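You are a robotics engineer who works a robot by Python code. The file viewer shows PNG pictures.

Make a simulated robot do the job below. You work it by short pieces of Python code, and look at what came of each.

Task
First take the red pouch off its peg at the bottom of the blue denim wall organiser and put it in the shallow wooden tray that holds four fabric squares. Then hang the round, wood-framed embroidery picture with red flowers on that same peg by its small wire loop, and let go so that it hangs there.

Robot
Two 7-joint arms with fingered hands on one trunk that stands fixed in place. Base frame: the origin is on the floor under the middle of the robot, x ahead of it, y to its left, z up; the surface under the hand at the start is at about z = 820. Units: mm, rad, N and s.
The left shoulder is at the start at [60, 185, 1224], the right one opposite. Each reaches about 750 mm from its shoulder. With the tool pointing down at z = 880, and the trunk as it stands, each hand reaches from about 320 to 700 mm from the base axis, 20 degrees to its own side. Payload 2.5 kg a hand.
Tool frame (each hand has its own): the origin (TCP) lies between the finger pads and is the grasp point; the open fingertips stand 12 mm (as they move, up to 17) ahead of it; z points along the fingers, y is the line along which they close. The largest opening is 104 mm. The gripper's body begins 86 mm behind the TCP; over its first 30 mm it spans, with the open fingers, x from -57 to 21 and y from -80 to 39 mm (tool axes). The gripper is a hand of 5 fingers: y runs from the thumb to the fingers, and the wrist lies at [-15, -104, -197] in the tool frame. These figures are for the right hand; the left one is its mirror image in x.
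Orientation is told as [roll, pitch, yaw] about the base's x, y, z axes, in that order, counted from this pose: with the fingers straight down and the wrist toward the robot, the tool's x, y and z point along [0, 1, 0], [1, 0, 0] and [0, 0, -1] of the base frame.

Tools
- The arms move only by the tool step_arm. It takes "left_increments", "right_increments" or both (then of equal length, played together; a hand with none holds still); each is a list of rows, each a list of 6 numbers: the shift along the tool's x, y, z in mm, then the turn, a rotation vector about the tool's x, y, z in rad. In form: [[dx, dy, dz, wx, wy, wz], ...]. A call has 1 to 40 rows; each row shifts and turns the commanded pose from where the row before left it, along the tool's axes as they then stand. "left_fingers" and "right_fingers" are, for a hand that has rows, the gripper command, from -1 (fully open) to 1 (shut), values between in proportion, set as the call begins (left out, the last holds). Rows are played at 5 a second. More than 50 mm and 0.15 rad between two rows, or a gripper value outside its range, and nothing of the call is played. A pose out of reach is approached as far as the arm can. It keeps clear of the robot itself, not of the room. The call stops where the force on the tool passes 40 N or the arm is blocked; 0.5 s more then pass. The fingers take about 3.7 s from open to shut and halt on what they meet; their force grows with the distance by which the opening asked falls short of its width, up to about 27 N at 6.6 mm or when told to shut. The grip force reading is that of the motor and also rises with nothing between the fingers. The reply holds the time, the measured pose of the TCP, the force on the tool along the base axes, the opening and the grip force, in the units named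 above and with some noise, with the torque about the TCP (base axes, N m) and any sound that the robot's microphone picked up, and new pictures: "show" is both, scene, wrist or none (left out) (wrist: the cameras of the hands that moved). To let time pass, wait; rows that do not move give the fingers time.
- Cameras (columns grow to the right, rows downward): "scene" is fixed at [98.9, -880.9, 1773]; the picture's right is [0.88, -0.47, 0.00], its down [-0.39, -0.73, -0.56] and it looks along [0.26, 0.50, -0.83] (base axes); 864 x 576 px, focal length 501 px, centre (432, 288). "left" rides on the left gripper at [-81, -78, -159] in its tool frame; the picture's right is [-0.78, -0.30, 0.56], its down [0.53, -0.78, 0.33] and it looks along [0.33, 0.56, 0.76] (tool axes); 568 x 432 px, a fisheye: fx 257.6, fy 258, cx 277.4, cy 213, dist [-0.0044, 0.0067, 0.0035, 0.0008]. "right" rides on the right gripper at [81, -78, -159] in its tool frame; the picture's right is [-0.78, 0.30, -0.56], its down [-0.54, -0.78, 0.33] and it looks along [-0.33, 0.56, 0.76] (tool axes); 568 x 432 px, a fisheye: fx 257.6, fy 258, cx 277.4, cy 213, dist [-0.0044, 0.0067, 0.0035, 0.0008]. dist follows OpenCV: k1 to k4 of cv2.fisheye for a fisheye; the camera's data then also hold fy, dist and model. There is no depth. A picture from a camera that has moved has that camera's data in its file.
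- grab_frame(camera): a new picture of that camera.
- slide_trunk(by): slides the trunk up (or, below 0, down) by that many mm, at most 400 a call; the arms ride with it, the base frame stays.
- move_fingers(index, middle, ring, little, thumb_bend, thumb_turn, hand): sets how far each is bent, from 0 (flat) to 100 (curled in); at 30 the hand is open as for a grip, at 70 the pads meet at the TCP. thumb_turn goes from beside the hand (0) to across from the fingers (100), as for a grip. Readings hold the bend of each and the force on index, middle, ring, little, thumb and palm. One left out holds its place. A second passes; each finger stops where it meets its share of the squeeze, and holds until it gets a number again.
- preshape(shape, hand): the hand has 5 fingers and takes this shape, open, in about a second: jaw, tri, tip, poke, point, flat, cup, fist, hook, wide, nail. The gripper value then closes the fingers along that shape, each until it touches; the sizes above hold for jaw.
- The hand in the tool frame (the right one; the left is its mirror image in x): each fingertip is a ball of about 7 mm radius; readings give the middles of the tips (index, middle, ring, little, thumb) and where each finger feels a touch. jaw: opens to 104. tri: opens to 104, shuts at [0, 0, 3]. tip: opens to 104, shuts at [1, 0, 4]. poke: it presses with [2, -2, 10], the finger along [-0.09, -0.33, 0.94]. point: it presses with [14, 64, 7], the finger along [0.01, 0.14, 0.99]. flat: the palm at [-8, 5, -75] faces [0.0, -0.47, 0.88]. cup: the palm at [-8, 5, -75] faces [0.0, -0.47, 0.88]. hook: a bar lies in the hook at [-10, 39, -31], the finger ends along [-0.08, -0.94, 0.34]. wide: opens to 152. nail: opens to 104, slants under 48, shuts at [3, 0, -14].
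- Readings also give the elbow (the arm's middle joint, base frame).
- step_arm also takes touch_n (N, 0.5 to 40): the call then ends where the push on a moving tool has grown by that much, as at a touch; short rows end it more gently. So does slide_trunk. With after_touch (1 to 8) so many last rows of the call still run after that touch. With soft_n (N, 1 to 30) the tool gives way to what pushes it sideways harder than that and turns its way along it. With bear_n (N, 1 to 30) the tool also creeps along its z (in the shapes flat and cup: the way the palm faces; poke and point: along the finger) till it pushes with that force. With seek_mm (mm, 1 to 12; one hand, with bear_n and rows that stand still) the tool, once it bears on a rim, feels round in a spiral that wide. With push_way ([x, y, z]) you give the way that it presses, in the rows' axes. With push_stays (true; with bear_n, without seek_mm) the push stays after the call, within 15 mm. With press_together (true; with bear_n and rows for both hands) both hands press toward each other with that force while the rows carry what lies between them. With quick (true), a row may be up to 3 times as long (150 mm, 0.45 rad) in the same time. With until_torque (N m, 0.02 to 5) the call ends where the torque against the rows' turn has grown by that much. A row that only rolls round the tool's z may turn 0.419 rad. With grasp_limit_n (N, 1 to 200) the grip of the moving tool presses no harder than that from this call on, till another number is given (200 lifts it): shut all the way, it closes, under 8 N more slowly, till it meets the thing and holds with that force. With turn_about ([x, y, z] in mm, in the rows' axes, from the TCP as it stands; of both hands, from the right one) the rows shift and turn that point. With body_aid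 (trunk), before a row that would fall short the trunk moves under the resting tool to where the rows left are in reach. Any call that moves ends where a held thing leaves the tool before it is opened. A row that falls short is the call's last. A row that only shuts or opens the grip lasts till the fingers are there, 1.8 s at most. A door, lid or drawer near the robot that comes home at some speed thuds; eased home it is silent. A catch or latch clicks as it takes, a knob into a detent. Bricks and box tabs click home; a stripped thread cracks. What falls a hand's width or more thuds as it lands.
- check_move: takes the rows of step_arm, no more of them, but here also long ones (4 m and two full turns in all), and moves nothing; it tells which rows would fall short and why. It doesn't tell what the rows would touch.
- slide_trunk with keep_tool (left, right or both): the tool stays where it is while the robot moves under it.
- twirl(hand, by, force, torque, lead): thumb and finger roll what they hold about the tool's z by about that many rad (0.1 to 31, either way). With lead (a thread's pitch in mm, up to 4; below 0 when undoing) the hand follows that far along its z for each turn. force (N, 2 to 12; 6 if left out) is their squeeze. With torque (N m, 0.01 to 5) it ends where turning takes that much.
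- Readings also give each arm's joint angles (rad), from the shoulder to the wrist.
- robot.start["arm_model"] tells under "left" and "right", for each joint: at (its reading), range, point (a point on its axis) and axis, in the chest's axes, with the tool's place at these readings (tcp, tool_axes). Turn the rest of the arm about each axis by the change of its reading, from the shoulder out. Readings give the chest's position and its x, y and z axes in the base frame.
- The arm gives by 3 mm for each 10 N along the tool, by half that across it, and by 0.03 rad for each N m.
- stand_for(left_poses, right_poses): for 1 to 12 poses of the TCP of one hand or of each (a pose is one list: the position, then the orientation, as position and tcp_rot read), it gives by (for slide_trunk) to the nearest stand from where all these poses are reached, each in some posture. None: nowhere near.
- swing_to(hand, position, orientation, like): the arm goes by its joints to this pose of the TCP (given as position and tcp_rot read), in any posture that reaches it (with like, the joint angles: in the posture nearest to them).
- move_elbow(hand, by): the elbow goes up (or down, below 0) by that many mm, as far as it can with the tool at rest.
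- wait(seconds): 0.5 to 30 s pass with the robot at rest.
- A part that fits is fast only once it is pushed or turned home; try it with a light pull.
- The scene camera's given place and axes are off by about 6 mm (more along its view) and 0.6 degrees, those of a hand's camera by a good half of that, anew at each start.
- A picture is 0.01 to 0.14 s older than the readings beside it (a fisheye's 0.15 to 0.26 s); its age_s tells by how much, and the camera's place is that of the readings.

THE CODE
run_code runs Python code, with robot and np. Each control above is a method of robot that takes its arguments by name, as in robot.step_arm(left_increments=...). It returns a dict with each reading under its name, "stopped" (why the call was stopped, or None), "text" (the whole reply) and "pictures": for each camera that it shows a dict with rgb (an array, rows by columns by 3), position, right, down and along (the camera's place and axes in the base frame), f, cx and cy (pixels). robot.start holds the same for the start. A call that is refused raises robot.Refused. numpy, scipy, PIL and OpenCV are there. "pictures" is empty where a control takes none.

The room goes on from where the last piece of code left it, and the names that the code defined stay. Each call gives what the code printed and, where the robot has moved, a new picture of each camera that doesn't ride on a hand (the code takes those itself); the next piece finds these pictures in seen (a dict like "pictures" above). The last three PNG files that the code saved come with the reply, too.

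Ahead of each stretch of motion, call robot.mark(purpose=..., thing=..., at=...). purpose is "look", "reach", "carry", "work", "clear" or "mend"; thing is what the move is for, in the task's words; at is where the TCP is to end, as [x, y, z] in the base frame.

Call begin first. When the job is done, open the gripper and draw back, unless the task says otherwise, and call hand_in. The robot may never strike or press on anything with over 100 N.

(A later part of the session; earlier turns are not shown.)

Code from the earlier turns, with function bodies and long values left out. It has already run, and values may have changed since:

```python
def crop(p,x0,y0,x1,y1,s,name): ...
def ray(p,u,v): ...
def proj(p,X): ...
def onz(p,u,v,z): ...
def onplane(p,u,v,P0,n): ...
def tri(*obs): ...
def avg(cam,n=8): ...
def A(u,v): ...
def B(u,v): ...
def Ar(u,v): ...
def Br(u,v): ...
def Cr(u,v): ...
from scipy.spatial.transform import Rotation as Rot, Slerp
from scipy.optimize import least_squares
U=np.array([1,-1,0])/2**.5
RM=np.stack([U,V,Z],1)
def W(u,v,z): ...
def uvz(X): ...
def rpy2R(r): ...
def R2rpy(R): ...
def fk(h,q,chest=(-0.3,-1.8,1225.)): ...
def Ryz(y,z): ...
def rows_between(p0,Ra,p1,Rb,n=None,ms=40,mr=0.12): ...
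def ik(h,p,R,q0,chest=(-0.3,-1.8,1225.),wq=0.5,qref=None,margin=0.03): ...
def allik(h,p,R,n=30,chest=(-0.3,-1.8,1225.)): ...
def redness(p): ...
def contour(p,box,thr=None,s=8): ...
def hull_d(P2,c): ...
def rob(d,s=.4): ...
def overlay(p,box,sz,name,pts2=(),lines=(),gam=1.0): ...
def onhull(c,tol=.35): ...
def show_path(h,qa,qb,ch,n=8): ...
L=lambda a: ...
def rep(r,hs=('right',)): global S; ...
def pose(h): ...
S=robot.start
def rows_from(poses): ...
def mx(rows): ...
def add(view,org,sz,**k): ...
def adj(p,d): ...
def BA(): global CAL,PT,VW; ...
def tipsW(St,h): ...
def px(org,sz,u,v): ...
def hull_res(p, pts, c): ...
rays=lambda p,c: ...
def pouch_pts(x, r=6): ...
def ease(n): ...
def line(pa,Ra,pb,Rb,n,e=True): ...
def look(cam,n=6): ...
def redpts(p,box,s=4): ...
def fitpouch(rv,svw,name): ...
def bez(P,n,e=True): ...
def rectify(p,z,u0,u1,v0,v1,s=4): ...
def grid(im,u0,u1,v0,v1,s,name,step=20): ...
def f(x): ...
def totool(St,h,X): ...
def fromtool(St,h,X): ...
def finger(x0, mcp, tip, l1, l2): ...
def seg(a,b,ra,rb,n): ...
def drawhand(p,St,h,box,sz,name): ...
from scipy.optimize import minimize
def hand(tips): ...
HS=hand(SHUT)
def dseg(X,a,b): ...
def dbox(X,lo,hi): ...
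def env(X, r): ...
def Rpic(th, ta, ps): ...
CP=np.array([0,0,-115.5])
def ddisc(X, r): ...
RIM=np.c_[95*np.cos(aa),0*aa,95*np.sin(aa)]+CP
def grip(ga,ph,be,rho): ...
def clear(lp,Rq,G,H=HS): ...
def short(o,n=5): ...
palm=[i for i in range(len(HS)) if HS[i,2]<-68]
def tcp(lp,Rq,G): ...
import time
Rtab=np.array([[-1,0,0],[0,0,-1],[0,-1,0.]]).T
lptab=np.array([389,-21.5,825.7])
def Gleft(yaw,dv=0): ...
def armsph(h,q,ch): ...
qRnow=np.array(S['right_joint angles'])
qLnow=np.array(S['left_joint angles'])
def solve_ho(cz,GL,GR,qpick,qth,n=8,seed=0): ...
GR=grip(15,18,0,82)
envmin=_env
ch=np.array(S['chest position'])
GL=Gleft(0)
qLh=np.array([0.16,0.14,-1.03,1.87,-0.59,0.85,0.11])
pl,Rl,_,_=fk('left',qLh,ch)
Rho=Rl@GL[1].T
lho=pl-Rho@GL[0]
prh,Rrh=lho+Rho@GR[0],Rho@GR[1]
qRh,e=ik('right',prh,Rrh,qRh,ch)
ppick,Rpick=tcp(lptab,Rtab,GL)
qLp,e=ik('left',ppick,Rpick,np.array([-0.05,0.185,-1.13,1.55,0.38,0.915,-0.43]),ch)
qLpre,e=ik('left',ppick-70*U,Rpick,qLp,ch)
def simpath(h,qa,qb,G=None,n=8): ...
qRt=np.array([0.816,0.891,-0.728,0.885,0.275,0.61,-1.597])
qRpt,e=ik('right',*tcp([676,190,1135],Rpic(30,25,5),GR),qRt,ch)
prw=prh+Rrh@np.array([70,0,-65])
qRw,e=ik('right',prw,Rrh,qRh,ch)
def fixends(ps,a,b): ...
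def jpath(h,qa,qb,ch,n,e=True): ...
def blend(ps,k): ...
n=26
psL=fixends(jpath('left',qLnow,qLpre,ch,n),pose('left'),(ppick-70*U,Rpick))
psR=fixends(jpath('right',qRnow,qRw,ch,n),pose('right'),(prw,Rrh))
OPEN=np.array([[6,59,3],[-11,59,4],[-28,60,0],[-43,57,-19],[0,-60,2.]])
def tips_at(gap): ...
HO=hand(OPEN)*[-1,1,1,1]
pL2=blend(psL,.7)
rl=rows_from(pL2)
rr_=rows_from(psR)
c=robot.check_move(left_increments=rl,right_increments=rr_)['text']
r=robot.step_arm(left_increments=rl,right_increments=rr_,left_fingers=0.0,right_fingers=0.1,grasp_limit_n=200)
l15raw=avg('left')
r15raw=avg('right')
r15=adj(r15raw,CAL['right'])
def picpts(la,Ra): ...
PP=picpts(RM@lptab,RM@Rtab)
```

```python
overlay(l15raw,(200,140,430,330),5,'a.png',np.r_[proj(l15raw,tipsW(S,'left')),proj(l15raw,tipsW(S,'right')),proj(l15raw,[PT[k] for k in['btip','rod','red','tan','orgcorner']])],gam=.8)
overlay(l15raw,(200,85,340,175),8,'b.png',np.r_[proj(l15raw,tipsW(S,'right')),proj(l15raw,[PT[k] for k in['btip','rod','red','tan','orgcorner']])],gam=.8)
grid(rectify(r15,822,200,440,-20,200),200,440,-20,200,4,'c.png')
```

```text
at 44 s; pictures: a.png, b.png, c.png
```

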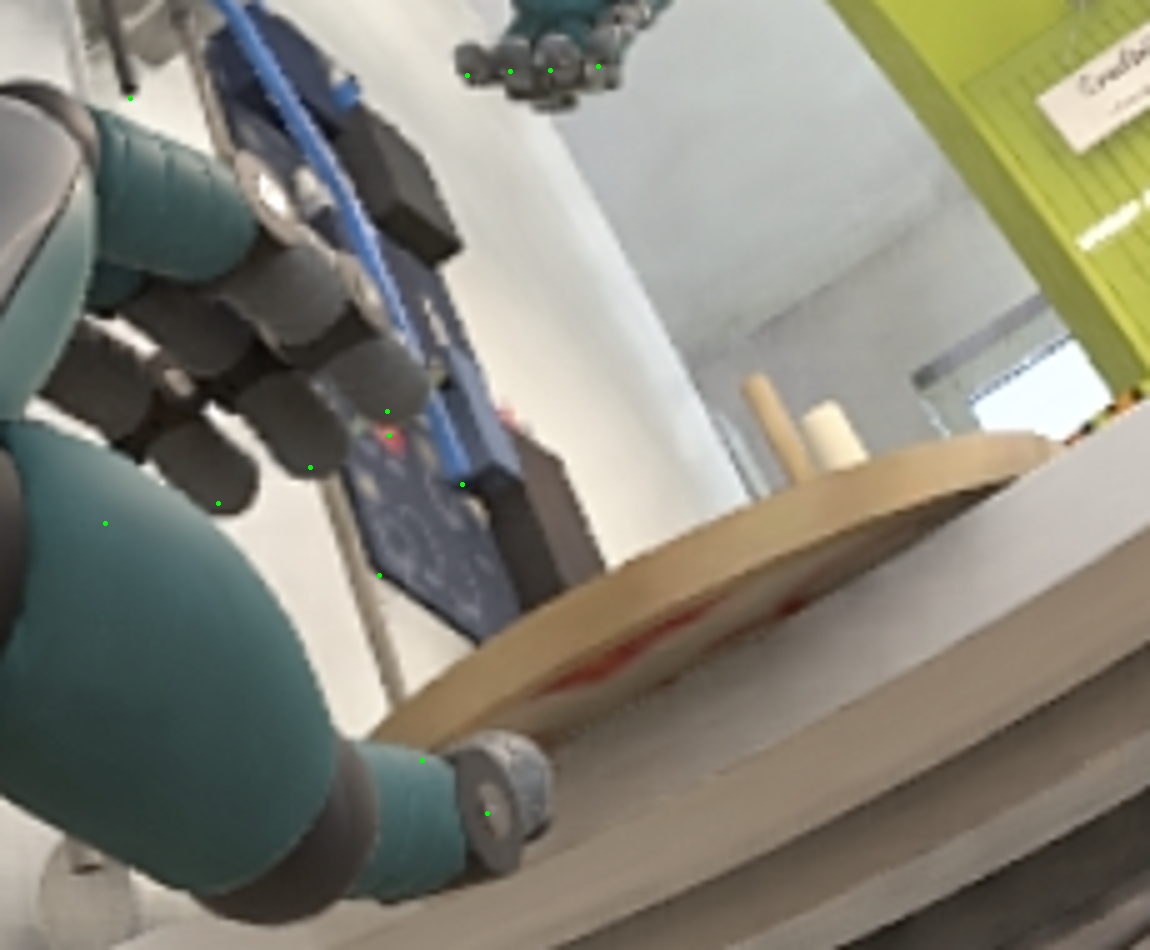

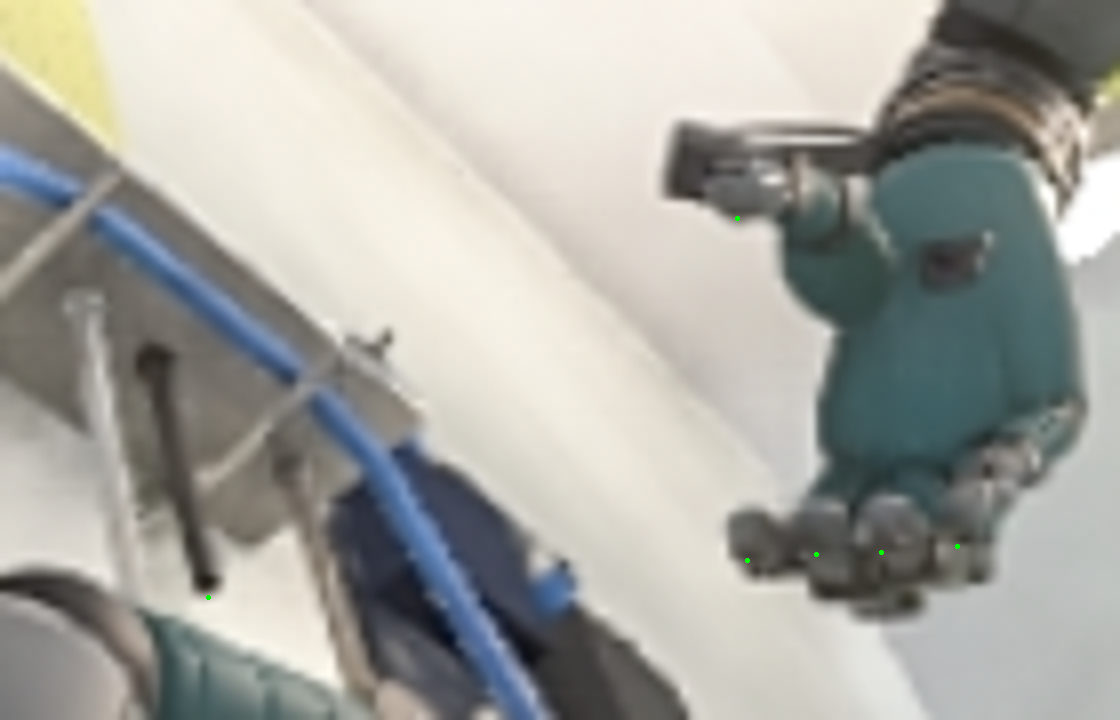

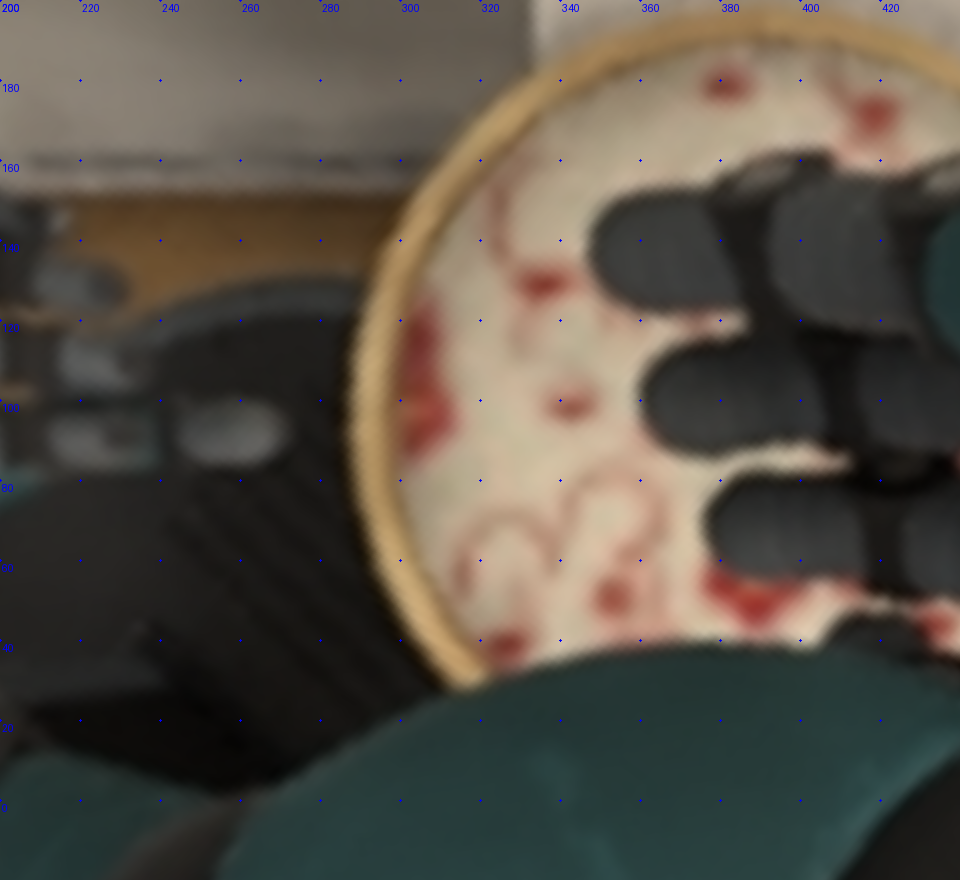

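```python
TL_,TR_=tipsW(S,'left'),tipsW(S,'right')
ob=[(PT['rod'],px((200,85),8,207,588),.7),(TR_[0],px((200,85),8,755,538),1),(TR_[1],px((200,85),8,822,530),1),(TR_[2],px((200,85),8,888,528),1),(TR_[4],px((200,85),8,737,192),1),
(PT['red'],px((200,140),5,392,438),.5),(PT['btip'],px((200,140),5,460,480),.7),(PT['orgcorner'],px((200,140),5,378,572),.7),
(TL_[0],px((200,140),5,392,380),1.5),(TL_[1],px((200,140),5,308,440),1.5),(TL_[2],px((200,140),5,222,480),1.5),(TL_[4],px((200,140),5,505,775),2)]
sg=np.array([3,3,4,.005,.005,.005])
s=least_squares(lambda x:np.concatenate([x]+[(proj(adj(l15raw,x*sg),X)-q)/w for X,q,w in ob]),np.zeros(6));CAL['left']=s.x*sg;print(CAL['left'],s.fun[6:].round(1))
l15=adj(l15raw,CAL['left'])
overlay(l15,(200,140,430,330),5,'c.png',proj(l15,TL_),[proj(l15,x) for x in PP],gam=.8)
rows=rows_from(line(*pose('left'),W(313,94,826),Rpick,7))
r=robot.step_arm(left_increments=rows,left_fingers=0.25,touch_n=5);rep(r,('left',))
assert r['stopped'] is None
r=robot.step_arm(left_increments=[[0]*6]*9,left_fingers=1);rep(r,('left',))
l16=look('left',3);r16=look('right',3)
overlay(l16,(0,0,568,432),2,'a.png',proj(l16,tipsW(r,'left')),[proj(l16,x) for x in PP],gam=.8)
overlay(r16,(190,140,380,310),5,'b.png',proj(r16,tipsW(r,'left')),[proj(r16,x) for x in PP],gam=.8)
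```

```text
[-1.015  6.169  4.327  0.005  0.001  0.001] [ 0.  -0.1 -0.6  0.6 -0.3  0.7 -0.4  0.8  0.4  0.9 -0.7 -2.   1.1 -0.1
  0.6  0.   0.1  0.1  0.7 -0.1 -0.3 -0.5 -0.8  1.4]
t 47.3 stopped: None chest [2.2, -2.0, 1062.3]
left uvz [312.8  91.9 825. ] y [-0.004  0.003  1.   ] z [1.    0.003 0.004] F [ 0.6 -0.1  0. ] M [0.03 0.01 0.01]
  gap 39.0 grip 0.0 bend [55.0, 55.0, 55.0, 55.0, 56.0, 100.0] ff [0.0, 0.0, 0.0, 0.0, 0.0, 0.0]
  tips [[-5.8, 27.4, 4.5], [10.4, 27.0, 3.6], [27.1, 27.5, 0.0], [42.1, 29.0, -12.4], [0.1, -27.3, 2.9]]
  q [-0.323, -0.014, -0.754, 1.543, -0.229, 0.904, -0.003] elbow [-126.  109.  803.]
  * left joints allow a turn about the tool's z of [1.571, -0.349]
t 50.5 stopped: None chest [2.0, -1.7, 1062.3]
left uvz [314.5  92.8 824.9] y [-0.004 -0.005  1.   ] z [1.    0.006 0.004] F [-0.1  0.6  2.4] M [0.24 0.01 0.01]
  gap 4.5 grip 27.1 bend [69.0, 68.0, 68.0, 70.0, 68.0, 100.0] ff [14.6, 6.3, 4.3, 3.8, 26.7, 0.0]
  tips [[-7.0, 9.3, 4.5], [11.9, 9.9, 4.3], [27.5, 10.5, -0.2], [41.5, 9.3, -11.6], [-0.3, -10.6, 3.1]]
  q [-0.319, -0.01, -0.752, 1.546, -0.232, 0.901, -0.005] elbow [-129.  113.  802.]
  * left_mean force [0.11, 0.15, 1.57]
  * left_touch [[-6.5, 4.9, 4.0], [12.4, 4.3, 4.4], [28.9, 5.1, 0.9], [41.6, 4.8, -11.6], [-0.3, -6.1, 3.4]]
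  * right_mean force [-0.09, 0.06, 0.15]
  * left joints allow a turn about the tool's z of [1.571, -0.349]
at 51 s; pictures: scene, c.png, a.png, b.png
```

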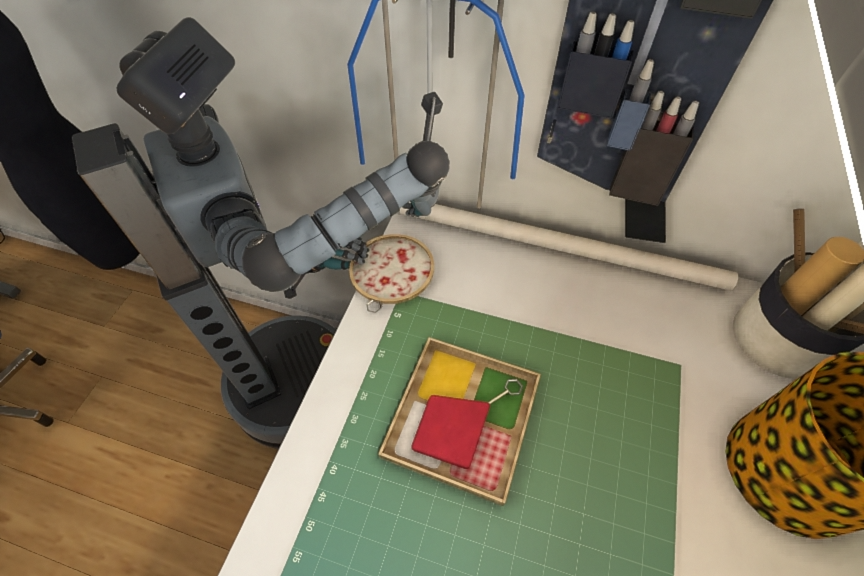

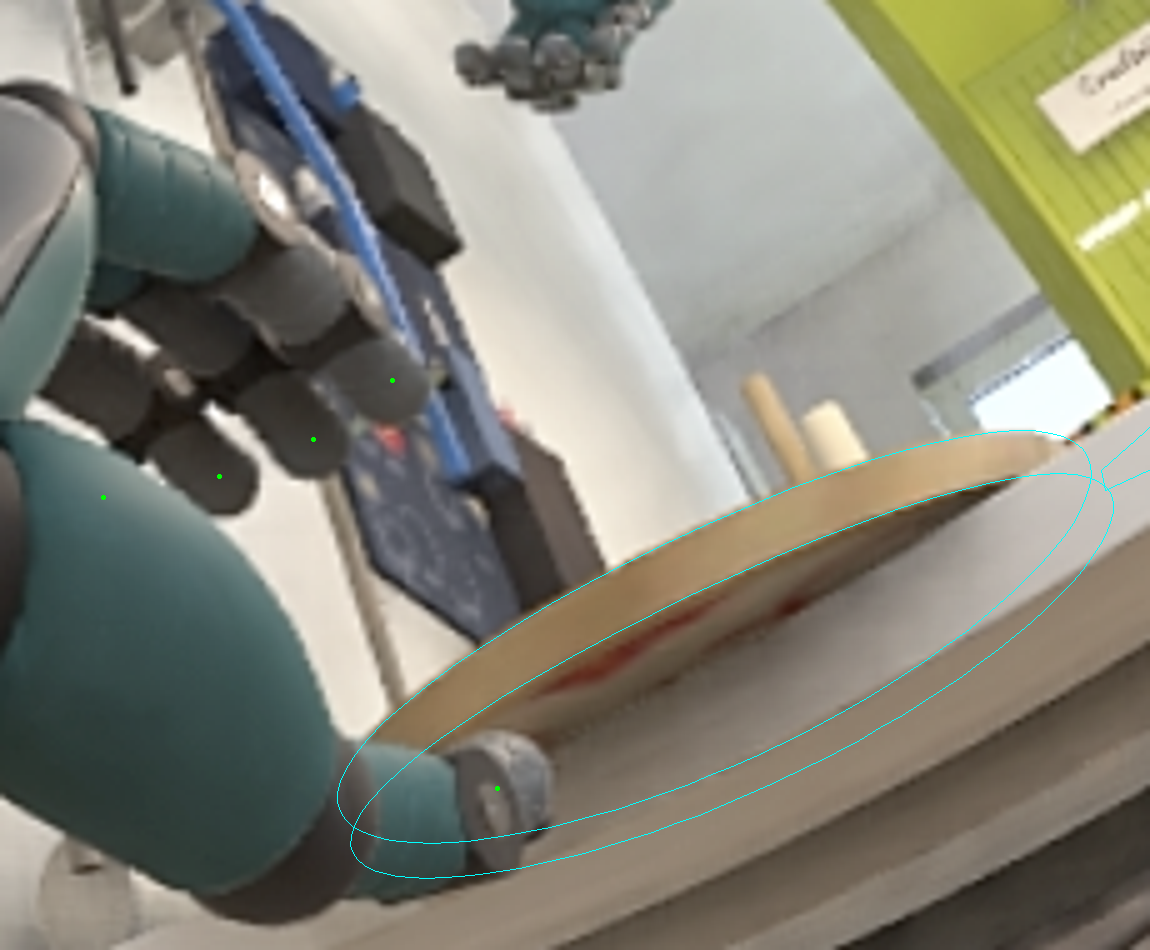

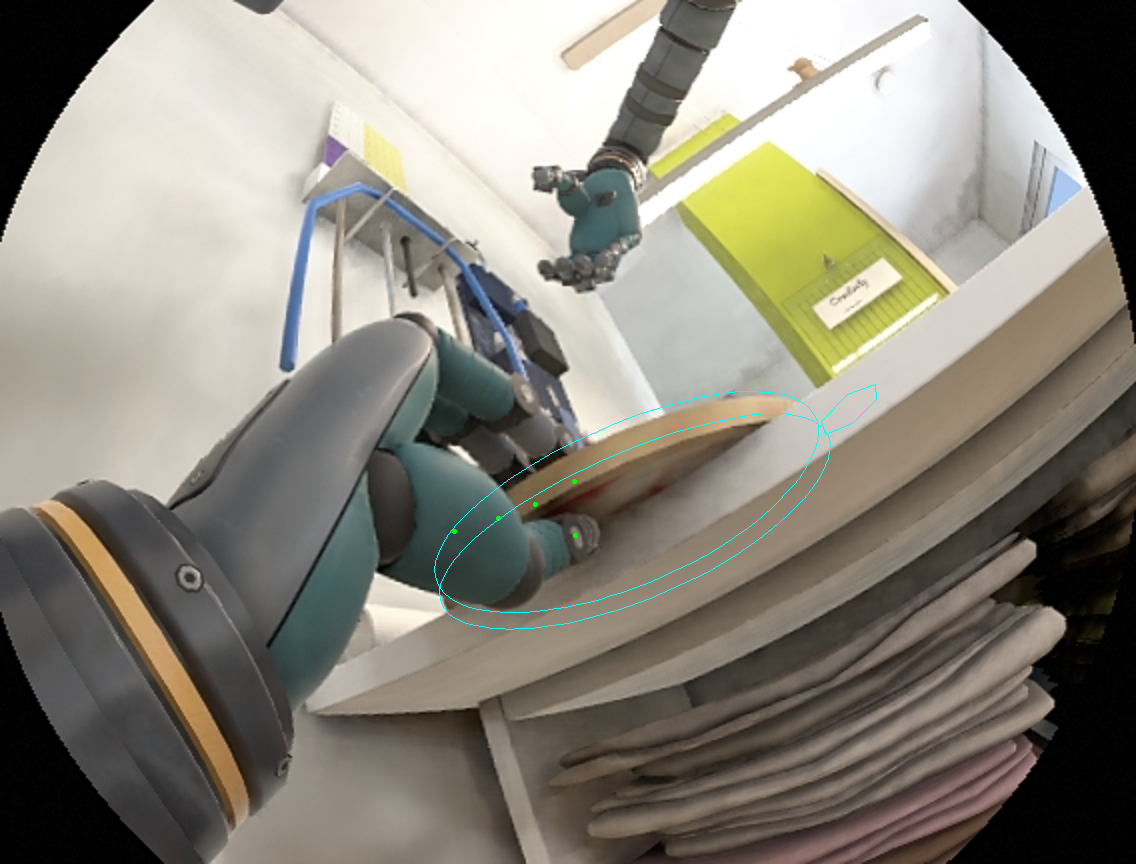

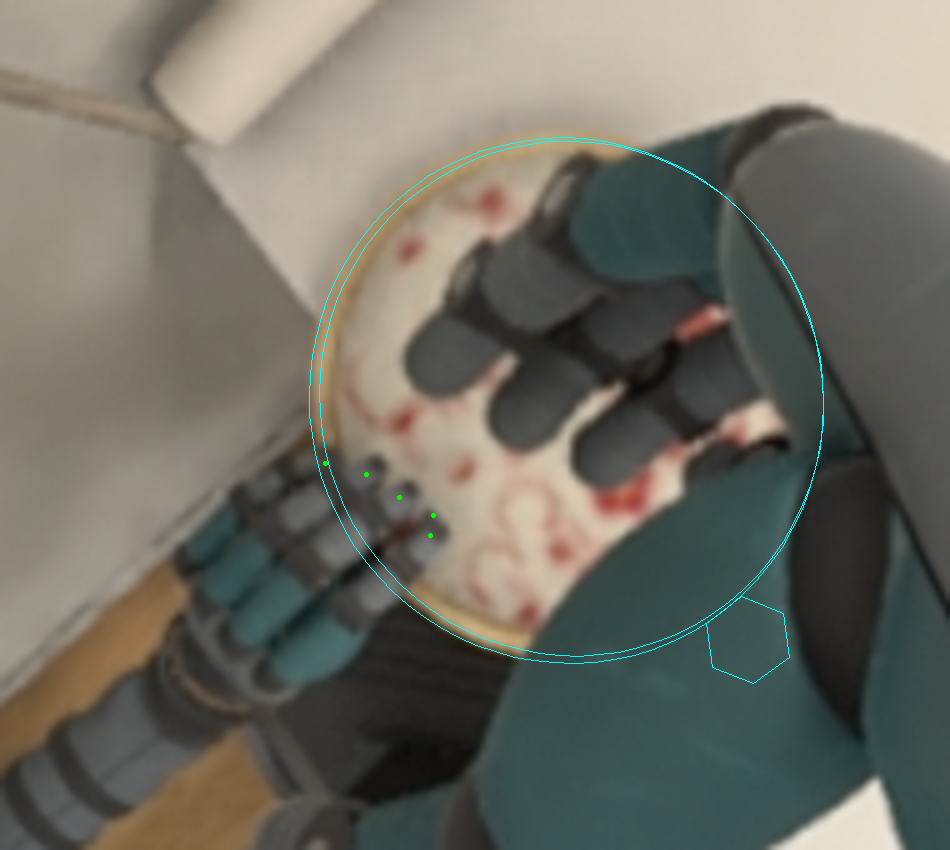

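```python
robot.mark(purpose='carry',thing='embroidery picture',at=L(pl))
p,R=pose('left')
ps=[(p+W(*d),R) for d in [(0,0,0),(0,0,3),(0,0,9),(0,-1,18),(0,-3,27),(0,-5,33)]]
r=robot.step_arm(left_increments=rows_from(ps));rep(r,('left',))
l17=look('left',3);r17=look('right',3);sc17=look('scene',4)
GL=(Rtab.T@(uvz(p)-lptab),Rtab.T@RM.T@R)
def picpose(h,G):
    p,R=pose(h);Ra=R@G[1].T;return p-Ra@G[0],Ra
PP=picpts(*picpose('left',GL))
overlay(l17,(200,150,460,350),4,'a.png',proj(l17,tipsW(r,'left')),[proj(l17,x) for x in PP],gam=.8)
overlay(sc17,(325,205,455,325),8,'b.png',proj(sc17,tipsW(r,'left')),[proj(sc17,x) for x in PP],gam=.8)
```

```text
t 51.9 stopped: None chest [2.1, -1.9, 1062.3]
left uvz [312.3  88.6 858. ] y [ 0.005 -0.     1.   ] z [ 1.     0.005 -0.005] F [ 0.5 -0.2 -1. ] M [ 0.02  0.05 -0.02]
  gap 4.5 grip 27.1 bend [68.0, 69.0, 70.0, 71.0, 68.0, 100.0] ff [15.9, 5.4, 2.3, 1.1, 25.5, 0.0]
  tips [[-7.6, 10.0, 3.7], [12.3, 9.2, 3.4], [26.6, 7.4, -0.3], [42.0, 5.6, -12.8], [-2.2, -9.8, 3.1]]
  q [-0.36, 0.007, -0.782, 1.709, -0.25, 0.768, 0.002] elbow [-139.  107.  806.]
  * left_touch [[-7.6, 6.5, 3.9], [11.3, 3.8, 3.1], [28.2, 2.5, -0.7], [41.3, 1.3, -12.5], [-0.3, -5.2, 2.7]]
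  * left joints allow a turn about the tool's z of [2.793, -0.349]
at 52 s; pictures: scene, a.png, b.png
```

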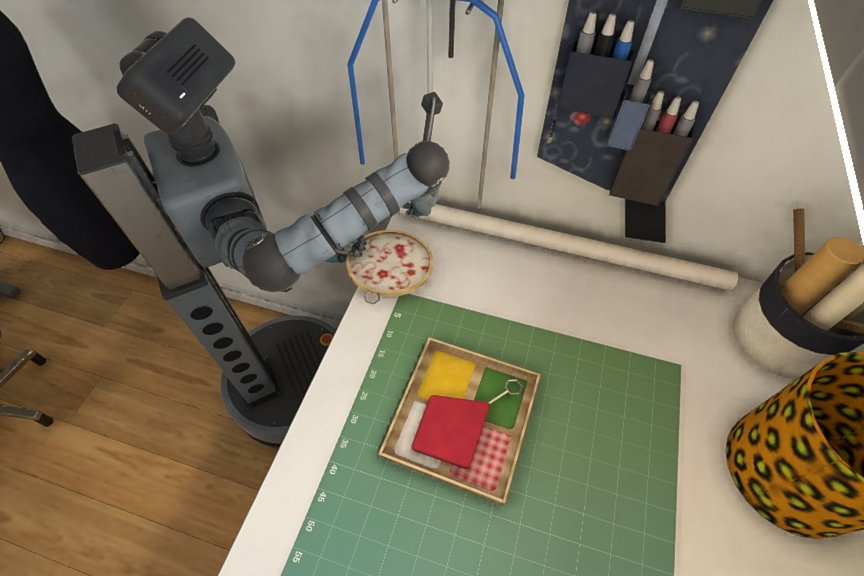

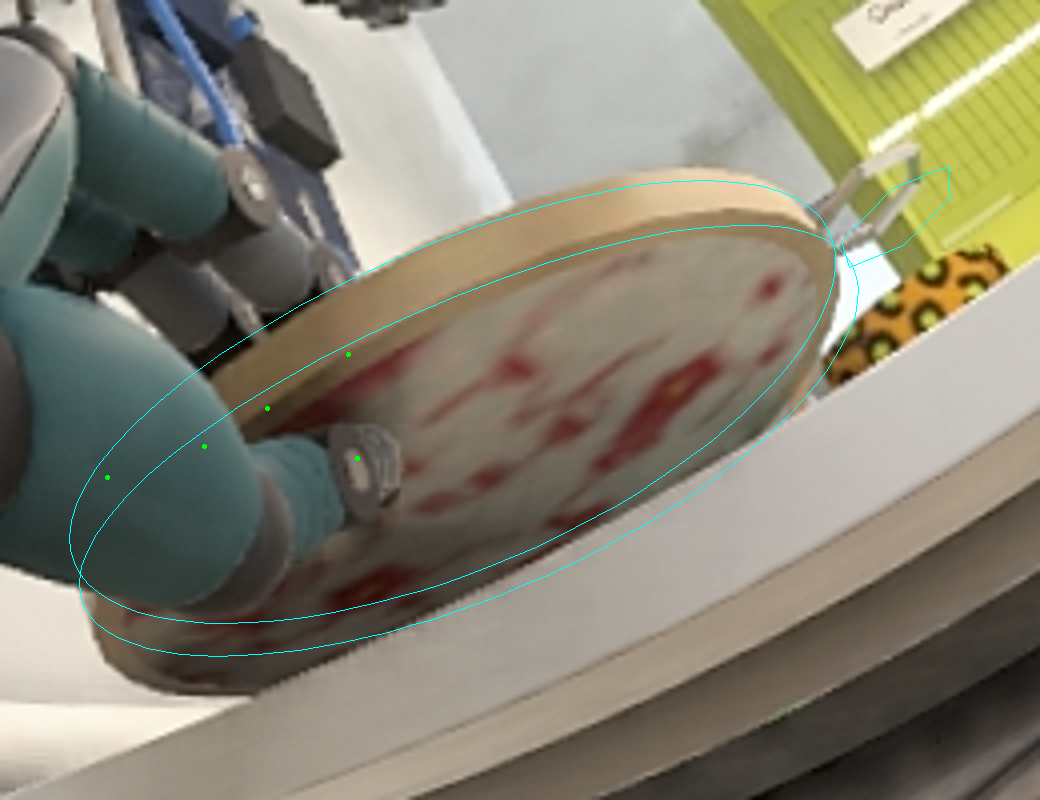

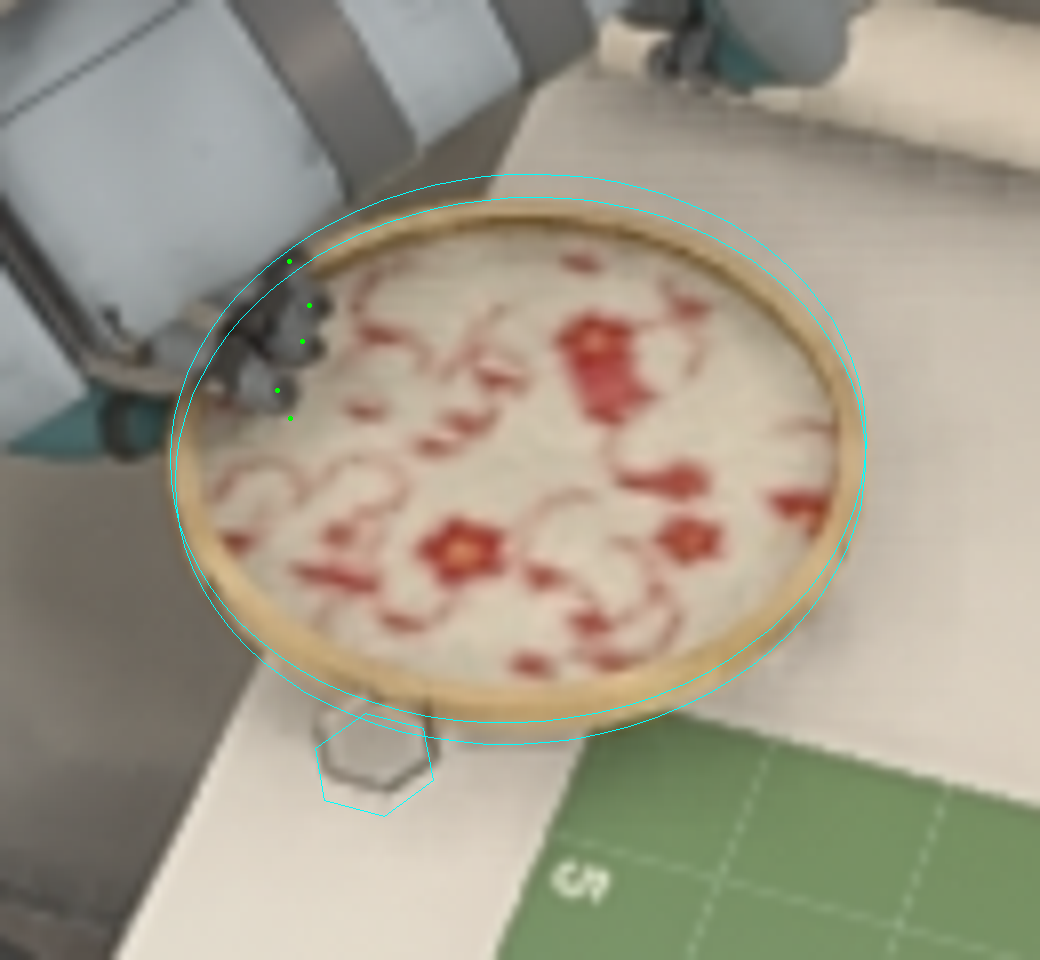

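```python
FP={k:Rtab.T@(uvz(PT[k])-lptab) for k in ['fl1','fl2','fl3','loop']};print(FP)
def fitpic(la,Ra,pts,rims,prior=None):
    def g(x):
        Rb=Ra@Rot.from_rotvec(x[3:]).as_matrix();return la+Ra@CP+x[:3]-Rb@CP,Rb
    th=np.linspace(0,2*np.pi,721)
    def f(x):
        lb,Rb=g(x);o=[]
        for v,k,q in pts: o+=list(proj(v,lb+Rb@(FP[k] if isinstance(k,str) else np.array(k)))-q)
        for v,y,qs in rims:
            C=proj(v,(np.c_[100*np.cos(th),y+0*th,100*np.sin(th)]+CP)@Rb.T+lb)
            for q in qs:
                i=np.linalg.norm(C[:-1]-q,axis=1).argmin();e=C[i+1]-C[i];d=np.array(q)-C[i];o.append((e[0]*d[1]-e[1]*d[0])/np.linalg.norm(e)*.7)
        return np.r_[o,x[:3]*.02,x[3:]*1]
    s=least_squares(f,np.zeros(6),x_scale=[1,1,1,.01,.01,.01],loss='soft_l1');print('fit',uvz(s.x[:3]).round(1),np.degrees(s.x[3:]).round(1),s.fun[:-6].round(1));return g(s.x)
a_=lambda u,v:px((325,205),8,u,v);b_=lambda u,v:px((200,150),4,u,v)
la,Ra=fitpic(*picpose('left',GL),[(sc17,'fl1',a_(463,550)),(sc17,'fl2',a_(597,343)),(sc17,'fl3',a_(690,540)),(sc17,'loop',a_(378,742)),(l17,'loop',b_(868,195))],
 [(l17,5.3,[b_(480,285),b_(720,210),b_(835,270),b_(100,650),b_(200,693)]),(l17,-5.3,[b_(300,315),b_(500,212),b_(700,167)])])
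def getG(h,la,Ra):
    p,R=pose(h);return Ra.T@(p-la),Ra.T@R
GL=getG('left',la,Ra);print(GL)
pl,Rl=lho+Rho@GL[0],Rho@GL[1]
p,R=pose('left');n=10
ps=list(zip(bez([p,p+W(-5,-20,70),pl],n),[b for _,b in line(p,R,pl,Rl,n)]))
rows=rows_from(ps);c=robot.check_move(left_increments=rows)['text'];print(mx(rows),c[:150]);assert c.startswith('every')
r=robot.step_arm(left_increments=rows);rep(r,('left','right'))
l18=look('left',3);r18=look('right',3);sc18=look('scene',4)
PP=picpts(*picpose('left',GL))
overlay(l18,(200,150,460,350),4,'a.png',proj(l18,tipsW(r,'right')),[proj(l18,x) for x in PP],gam=.8)
overlay(sc18,(300,170,460,330),6,'b.png',proj(sc18,tipsW(r,'left')),[proj(sc18,x) for x in PP],gam=.8)
overlay(r18,(0,0,568,432),2,'c.png',proj(r18,tipsW(r,'left')),[proj(r18,x) for x in PP],gam=.8)
```

```text
{'fl1': array([  2.847,  -0.327, -75.25 ]), 'fl2': array([  -4.491,    0.43 , -167.384]), 'fl3': array([ -56.179,   -0.532, -101.766]), 'loop': array([-0.388, -4.337, -0.034])}
fit [ 0.7  0.7 -4. ] [ 4.9 -0.3 -1.1] [ 0.4 -0.1  0.2 -0.9  0.4 -0.7  0.2 -0.1  0.4 -0.8  0.6 -0.2  1.9  0.4
  0.5  0.1 -0.2 -0.7]
(array([  75.341,   -1.599, -113.794]), array([[ 0.002,  0.023, -1.   ],
       [-0.091, -0.996, -0.023],
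       [-0.996,  0.091,  0.   ]]))
(10, np.float64(18.4), np.float64(0.124)) every row is in reach
left fingertips at the last pose, as now bent (base frame): [[189.0, -203.0, 973.0], [200.0, -194.0, 986.0], [208.0, -185.0, 995
t 54.4 stopped: None chest [2.7, -1.9, 1062.3]
left uvz [282.4   3.7 970.1] y [-0.581 -0.56   0.59 ] z [ 0.811 -0.46   0.362] F [ 0.7  0.3 -1.1] M [ 0.    0.04 -0.03]
  gap 4.1 grip 27.1 bend [68.0, 69.0, 70.0, 71.0, 68.0, 100.0] ff [15.8, 5.9, 2.3, 1.1, 25.4, 0.0]
  tips [[-7.7, 10.0, 4.2], [11.1, 9.4, 3.1], [26.6, 7.4, -0.3], [41.6, 7.8, -11.1], [0.2, -9.8, 2.9]]
  q [0.195, 0.147, -1.033, 1.869, -0.618, 0.871, 0.07] elbow [-60. 233. 801.]
right uvz [ 419.1   68.  1124.7] y [ 0.558  0.501 -0.662] z [-0.819  0.207 -0.535] F [ 0.1 -0.6  0. ] M [-0.01  0.03  0.01]
  gap 67.4 grip 0.1 bend [44.0, 44.0, 44.0, 45.0, 44.0, 99.0] ff [0.2, 0.0, 0.0, 0.0, 0.0, 0.0]
  tips [[6.5, 41.1, 3.7], [-11.5, 41.1, 3.7], [-26.8, 42.2, 0.5], [-41.7, 42.3, -12.2], [-0.5, -42.4, 3.1]]
  q [-0.106, 2.185, 0.342, 1.449, -0.398, 1.618, -2.402] elbow [ 351. -215. 1220.]
  * left_touch [[-9.2, 6.0, 3.9], [10.8, 3.7, 3.0], [27.0, 2.8, -0.1], [41.2, 1.9, -11.3], [-0.6, -5.8, 3.1]]
  * left joints allow a turn about the tool's z of [1.92, -1.745]
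at 54 s; pictures: scene, a.png, b.png, c.png
```

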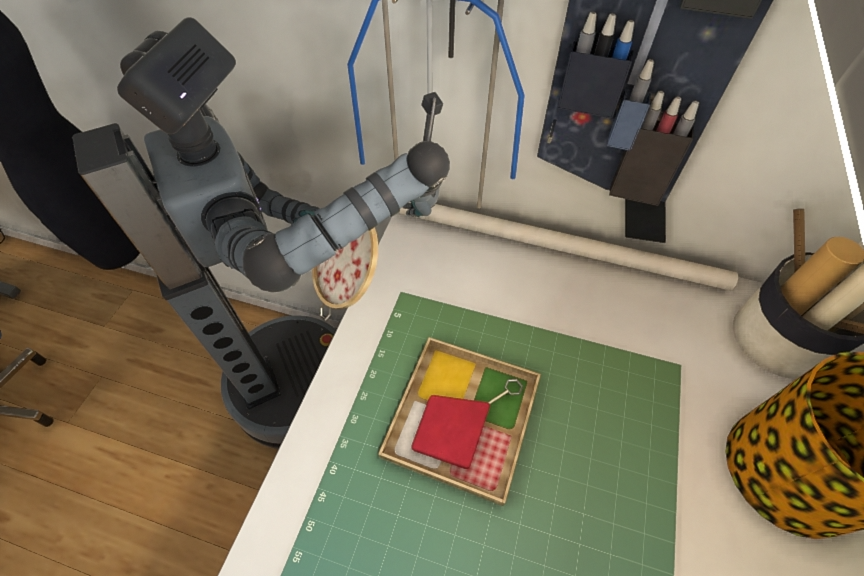

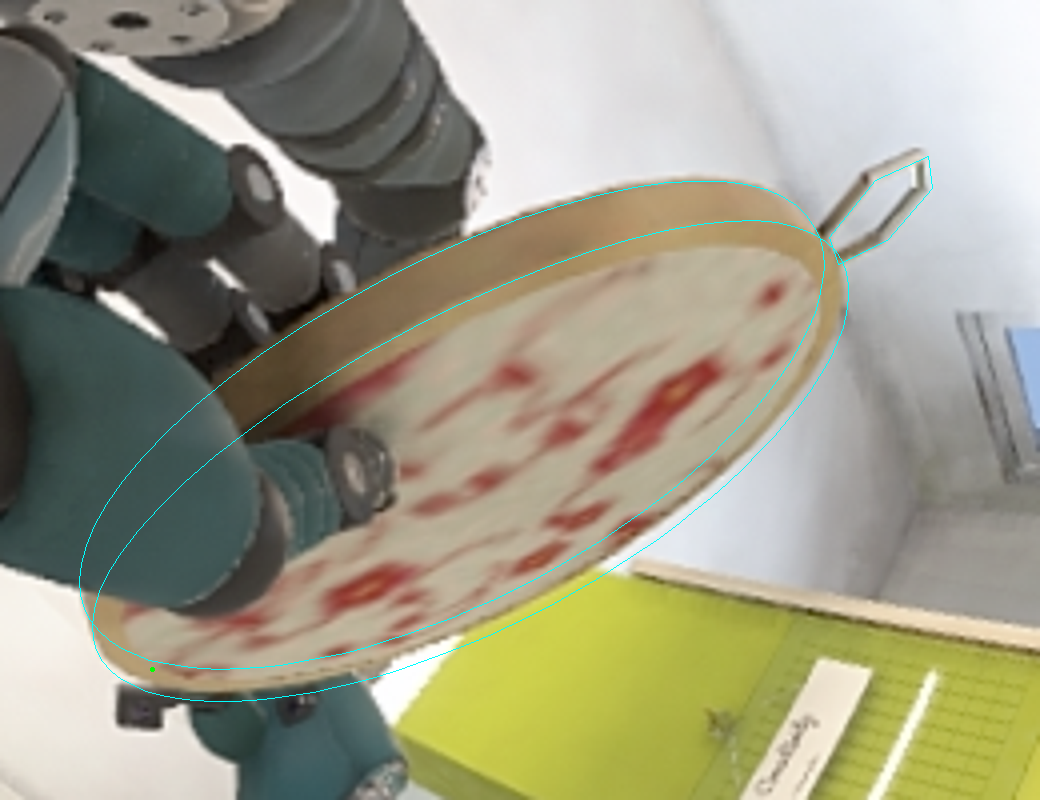

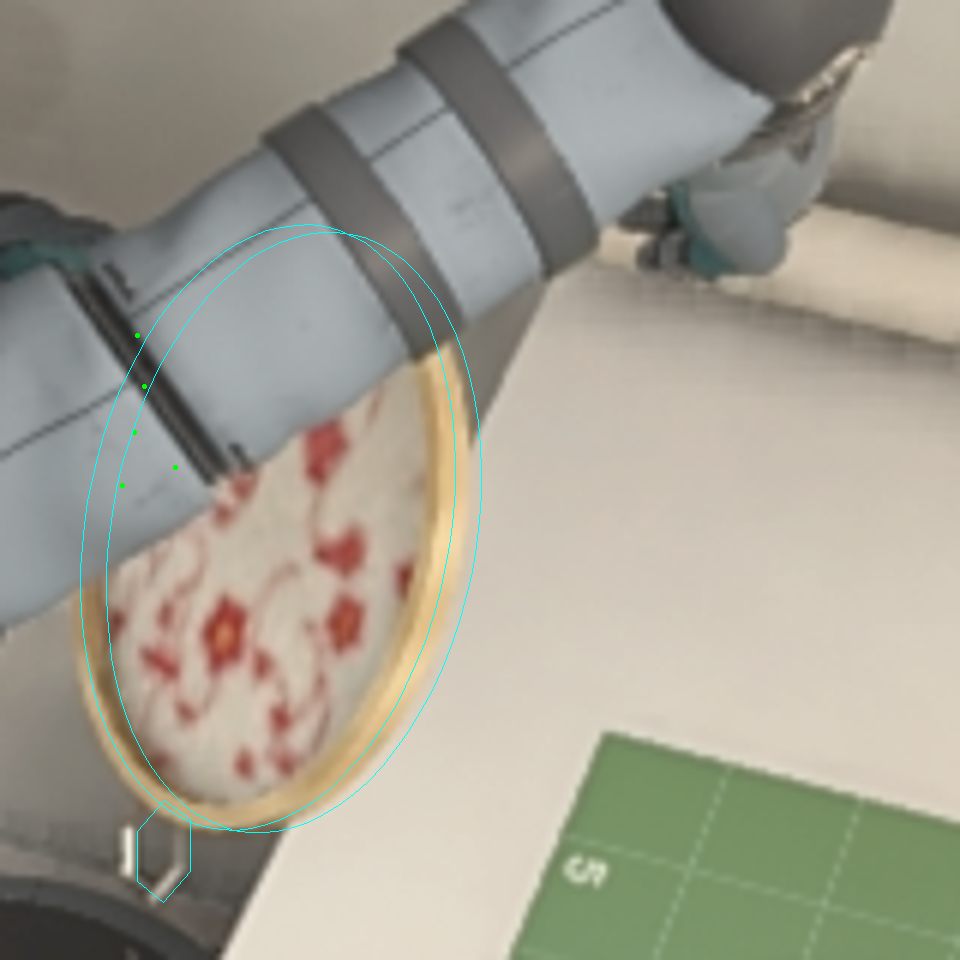

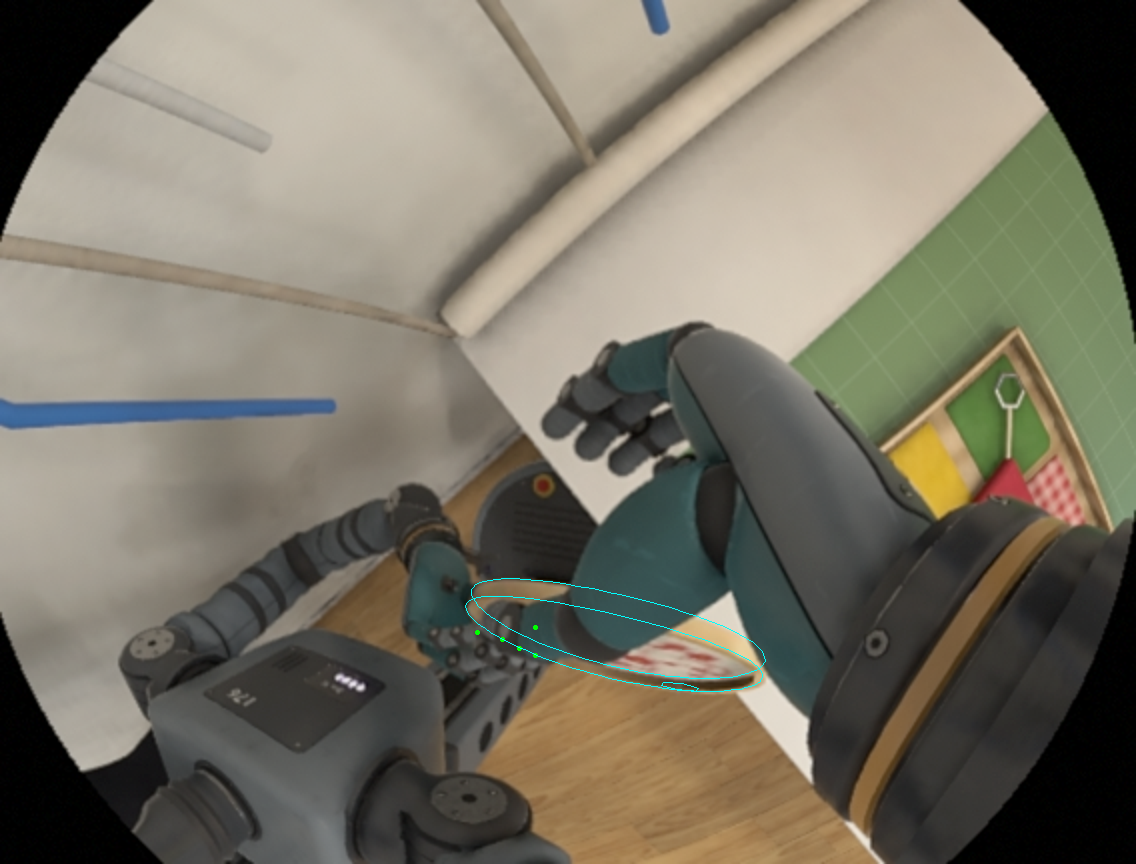

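```python
def grip2(ga,ph,rho,roll):
    p_,R_=grip(ga,ph,0,rho);return p_,R_@Rot.from_rotvec([0,0,np.radians(roll)]).as_matrix()
G=grip2(15,18,82,-5);print('plane y at x=-42:',(np.array([0,0,1])@G[1]))
def gdisc(X,r): return ddisc(X,r)
def final_pose(G,m=7):
    con=lambda x:np.array(list(clear(np.array([676,x[0],1141]),Rpic(*x[1:]),G).values()))-m
    s=minimize(lambda x:(x[1]**2+x[2]**2+.5*x[3]**2)/100,[280,5,12,8],constraints=dict(type='ineq',fun=con),bounds=[(255,300),(-5,30),(-10,30),(-20,25)],method='SLSQP')
    return s.fun,s.x,con(s.x).min()
for roll in (-5,0,5):
  for ga in (0,10,20,30):
    for ph in (0,8,16,24):
        G=grip2(ga,ph,84,roll);pc=ddisc(HS[palm,:3]@G[1].T+G[0],HS[palm,3]).min()
        if pc<2 or pc>20: continue
        c,x,ok=final_pose(G);print(roll,ga,ph,'palm',round(pc,1),round(c,2),x.round(1),round(ok,1))
```

```text
plane y at x=-42: [-0.947 -0.083  0.309]
-5 0 16 palm 5.3 0.97 [270.1  -3.9   8.9   2.3] -0.0
-5 0 24 palm 13.2 2.48 [278.7  -5.   14.9   0.8] -0.0
-5 10 8 palm 7.2 0.28 [264.3   0.8   4.8   3. ] -0.0
-5 10 16 palm 15.0 1.42 [275.7  -0.7  11.6   3.4] -0.0
-5 10 24 palm 19.9 2.72 [285.6  -3.6  15.3   6.9] -0.0
-5 20 0 palm 9.2 0.38 [257.4   5.9   1.3   1.4] -0.0
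-5 20 8 palm 16.1 0.91 [271.1   4.3   7.8   5. ] -0.0
-5 30 0 palm 17.3 1.09 [264.7   9.1   3.8   4.9] -0.0
0 0 16 palm 2.8 1.5 [272.   -5.   11.2   0.4] -0.0
0 0 24 palm 10.2 3.42 [286.4  -5.   17.8   0. ] -0.0
0 10 8 palm 5.0 0.53 [268.   -0.5   6.9   3.3] -0.0
0 10 16 palm 11.3 1.93 [280.7  -2.6  13.    6.1] -0.0
0 10 24 palm 16.8 3.25 [286.   -5.   17.1   4.3] -0.0
0 20 0 palm 7.2 0.34 [259.4   5.1   2.5   1.7] -0.0
0 20 8 palm 12.5 1.15 [273.9   2.9   9.8   4.6] -0.0
0 20 16 palm 18.3 2.31 [284.6  -0.   14.1   7.9] -0.0
0 30 0 palm 13.9 1.03 [266.4   8.2   5.    4.7] -0.0
0 30 8 palm 19.9 1.96 [280.9   5.7  11.    9.2] -0.0
5 0 24 palm 6.4 4.47 [288.8  -5.   20.5   0. ] 0.0
5 10 8 palm 3.5 0.91 [271.9  -1.7   8.9   4. ] -0.0
5 10 16 palm 7.6 2.47 [283.4  -4.   14.6   6. ] -0.0
5 10 24 palm 13.8 4.18 [286.7  -5.   19.8   0.1] -0.0
5 20 0 palm 4.5 0.36 [263.9   3.6   4.1   3.6] -0.0
5 20 8 palm 9.0 1.51 [277.2   1.6  11.7   4.8] -0.0
5 20 16 palm 15.6 2.75 [288.1  -2.2  14.9   9.7] -0.0
5 30 0 palm 10.6 1.14 [270.5   7.    7.1   5.4] -0.0
5 30 8 palm 17.3 2.22 [283.3   4.4  12.8   8.7] -0.0
at 54 s; pictures: none, as the robot has not moved
```

```python
KEYS=['tan','blue','wall','roll','table']
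def env5(X,r):
    return np.minimum.reduce([dseg(X,(550.5,268,912),(549,268,1400))-5.5,dseg(X,(620.3,234,1056),(609.6,231,1243))-7.5,316-X[:,1],np.hypot(X[:,1]-279,X[:,2]-840)-21,X[:,2]-822])-r
def tips2(gf,gt):
    t=tips_at(gf);t[4]=tips_at(gt)[4];return t
def smin(d,k=.6): m=d.min();return m-np.log(np.exp(-k*(d-m)).sum())/k+1.
def plan_exit(G,gf,N=8,m=7,mp=5,x0=None,wdev=.25):
    H1=hand(tips2(gf,60));Hm=[hand(tips2(6+(gf-6)*min(1,i/4),6+54*min(1,i/4))) for i in range(2*N+1)]
    def unpack(x):
        fp=x[:4];lp=np.array([676,fp[0],1139]);Rq=Rpic(*fp[1:]);p0=lp+Rq@G[0];R0_=Rq@G[1]
        D=np.r_[np.zeros((1,6)),x[4:].reshape(N,6)];return fp,lp,p0,R0_,D
    def cl(x):
        fp,lp,p0,R0_,D=unpack(x);D2=np.stack([np.interp(np.arange(2*N+1)/2,np.arange(N+1),D[:,j]) for j in range(6)],1)
        Rs_=Rot.from_rotvec(np.radians(D2[:,3:])).as_matrix();ce=[];cp=[]
        for i in range(2*N+1):
            X=Hm[i][:,:3]@(Rs_[i]@R0_).T+p0+D2[i,:3];ce.append(smin(env5(X,Hm[i][:,3])))
            cp.append(smin(ddisc(X-lp,Hm[i][:,3])) if i>=4 else 99)
        return np.array(ce),np.array(cp)
    def f(x):
        fp,lp,p0,R0_,D=unpack(x);ce,cp=cl(x);w=np.array([1,1,1,1.5,1.5,1.5])
        c=clear(lp,Rpic(*fp[1:]),G)
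        return np.r_[np.maximum(0,m-ce),np.maximum(0,mp-cp)*.8,(np.diff(D,axis=0)*w).ravel()*.06,(np.diff(D,2,axis=0)*w).ravel()*.08,fp[1:]*wdev*[1,1,.7],
            max(0,m-c['p_blue']),max(0,m-c['p_org']),max(0,258-fp[0]),max(0,(p0+D[-1,:3])[1]-225)*.5]
    if x0 is None:
        t=np.arange(1,N+1)/N
        x0=np.r_[262,3,3,3,np.c_[-45*np.minimum(1,t*1.4),-40*np.maximum(0,t*3-2),-30*np.minimum(1,t*1.5),0*t,15*np.minimum(1,t*2),45*np.minimum(1,t*1.4)].ravel()]
    s=least_squares(f,x0,max_nfev=40,diff_step=None);return s,unpack(s.x),cl(s.x)
t=time.time();EX={}
for ga,ph,gf in [(15,4,25),(20,10,25),(25,5,25),(30,12,25),(20,10,50)]:
    G=grip2(ga,ph,84,-4);s,(fp,lp,p0,R0_,D),(ce,cp)=plan_exit(G,gf);EX[ga,ph,gf]=s.x
    print(ga,ph,gf,'cost',round(s.cost,1),fp.round(1),'env',ce.min().round(1),'pic',cp.min().round(1),round(time.time()-t));print(D.round()[1:].T)
```

```text
15 4 25 cost 5.1 [262.1   3.6   4.4   1.8] env 6.6 pic 4.8 3
[[ -2.  -6. -12. -22. -30. -37. -41. -44.]
 [  6.  11.  11.   9.   3.  -5. -13. -22.]
 [-13. -25. -33. -38. -39. -38. -36. -35.]
 [ -6. -11. -13. -15. -14. -12. -11.  -9.]
 [  1.   1.   2.   3.   4.   5.   7.   8.]
 [ 10.  19.  27.  32.  35.  38.  40.  42.]]
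20 10 25 cost 12.2 [274.7   3.4  10.2   5.4] env 6.3 pic 4.7 5
[[  2.   1.  -7. -19. -29. -37. -42. -46.]
 [ 17.  30.  30.  22.  10.  -2. -13. -23.]
 [-17. -32. -40. -41. -38. -35. -32. -29.]
 [ -9. -15. -18. -17. -15. -12.  -9.  -6.]
 [  2.   3.   4.   6.   8.  11.  13.  14.]
 [ 11.  22.  30.  35.  38.  40.  41.  42.]]
25 5 25 cost 10.6 [269.8   6.7   7.5   4.7] env 6.1 pic 4.7 8
[[ -1.  -4. -13. -25. -34. -40. -44. -47.]
 [ 13.  22.  22.  16.   5.  -7. -18. -27.]
 [-16. -30. -38. -40. -38. -35. -32. -30.]
 [ -8. -14. -18. -18. -15. -12.  -9.  -6.]
 [  1.   2.   4.   6.   9.  11.  13.  15.]
 [ 12.  23.  31.  35.  39.  41.  43.  44.]]
30 12 25 cost 32.2 [272.9   7.2  13.7  -0.8] env 4.6 pic 3.4 11
[[ -0.  -3. -18. -34. -41. -44. -45. -45.]
 [ 12.  35.  24.   7.  -2. -12. -24. -38.]
 [-11. -34. -40. -32. -28. -28. -29. -29.]
 [-11. -23. -22. -12.  -5.  -2.  -2.  -2.]
 [  4.   4.   6.  10.  14.  17.  17.  17.]
 [ 16.  30.  36.  38.  40.  42.  44.  45.]]
20 10 50 cost 13.4 [268.6   4.   10.8  -1. ] env 5.1 pic 4.0 14
[[  1.   0.  -9. -20. -31. -39. -43. -46.]
 [  8.  20.  20.  14.   2.  -9. -21. -33.]
 [-10. -23. -31. -35. -32. -30. -29. -29.]
 [ -5. -11. -14. -13.  -8.  -3.  -1.   0.]
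 [  3.   6.   8.  11.  13.  15.  16.  16.]
 [ 10.  20.  28.  33.  37.  40.  42.  44.]]
at 54 s; pictures: none, as the robot has not moved
```

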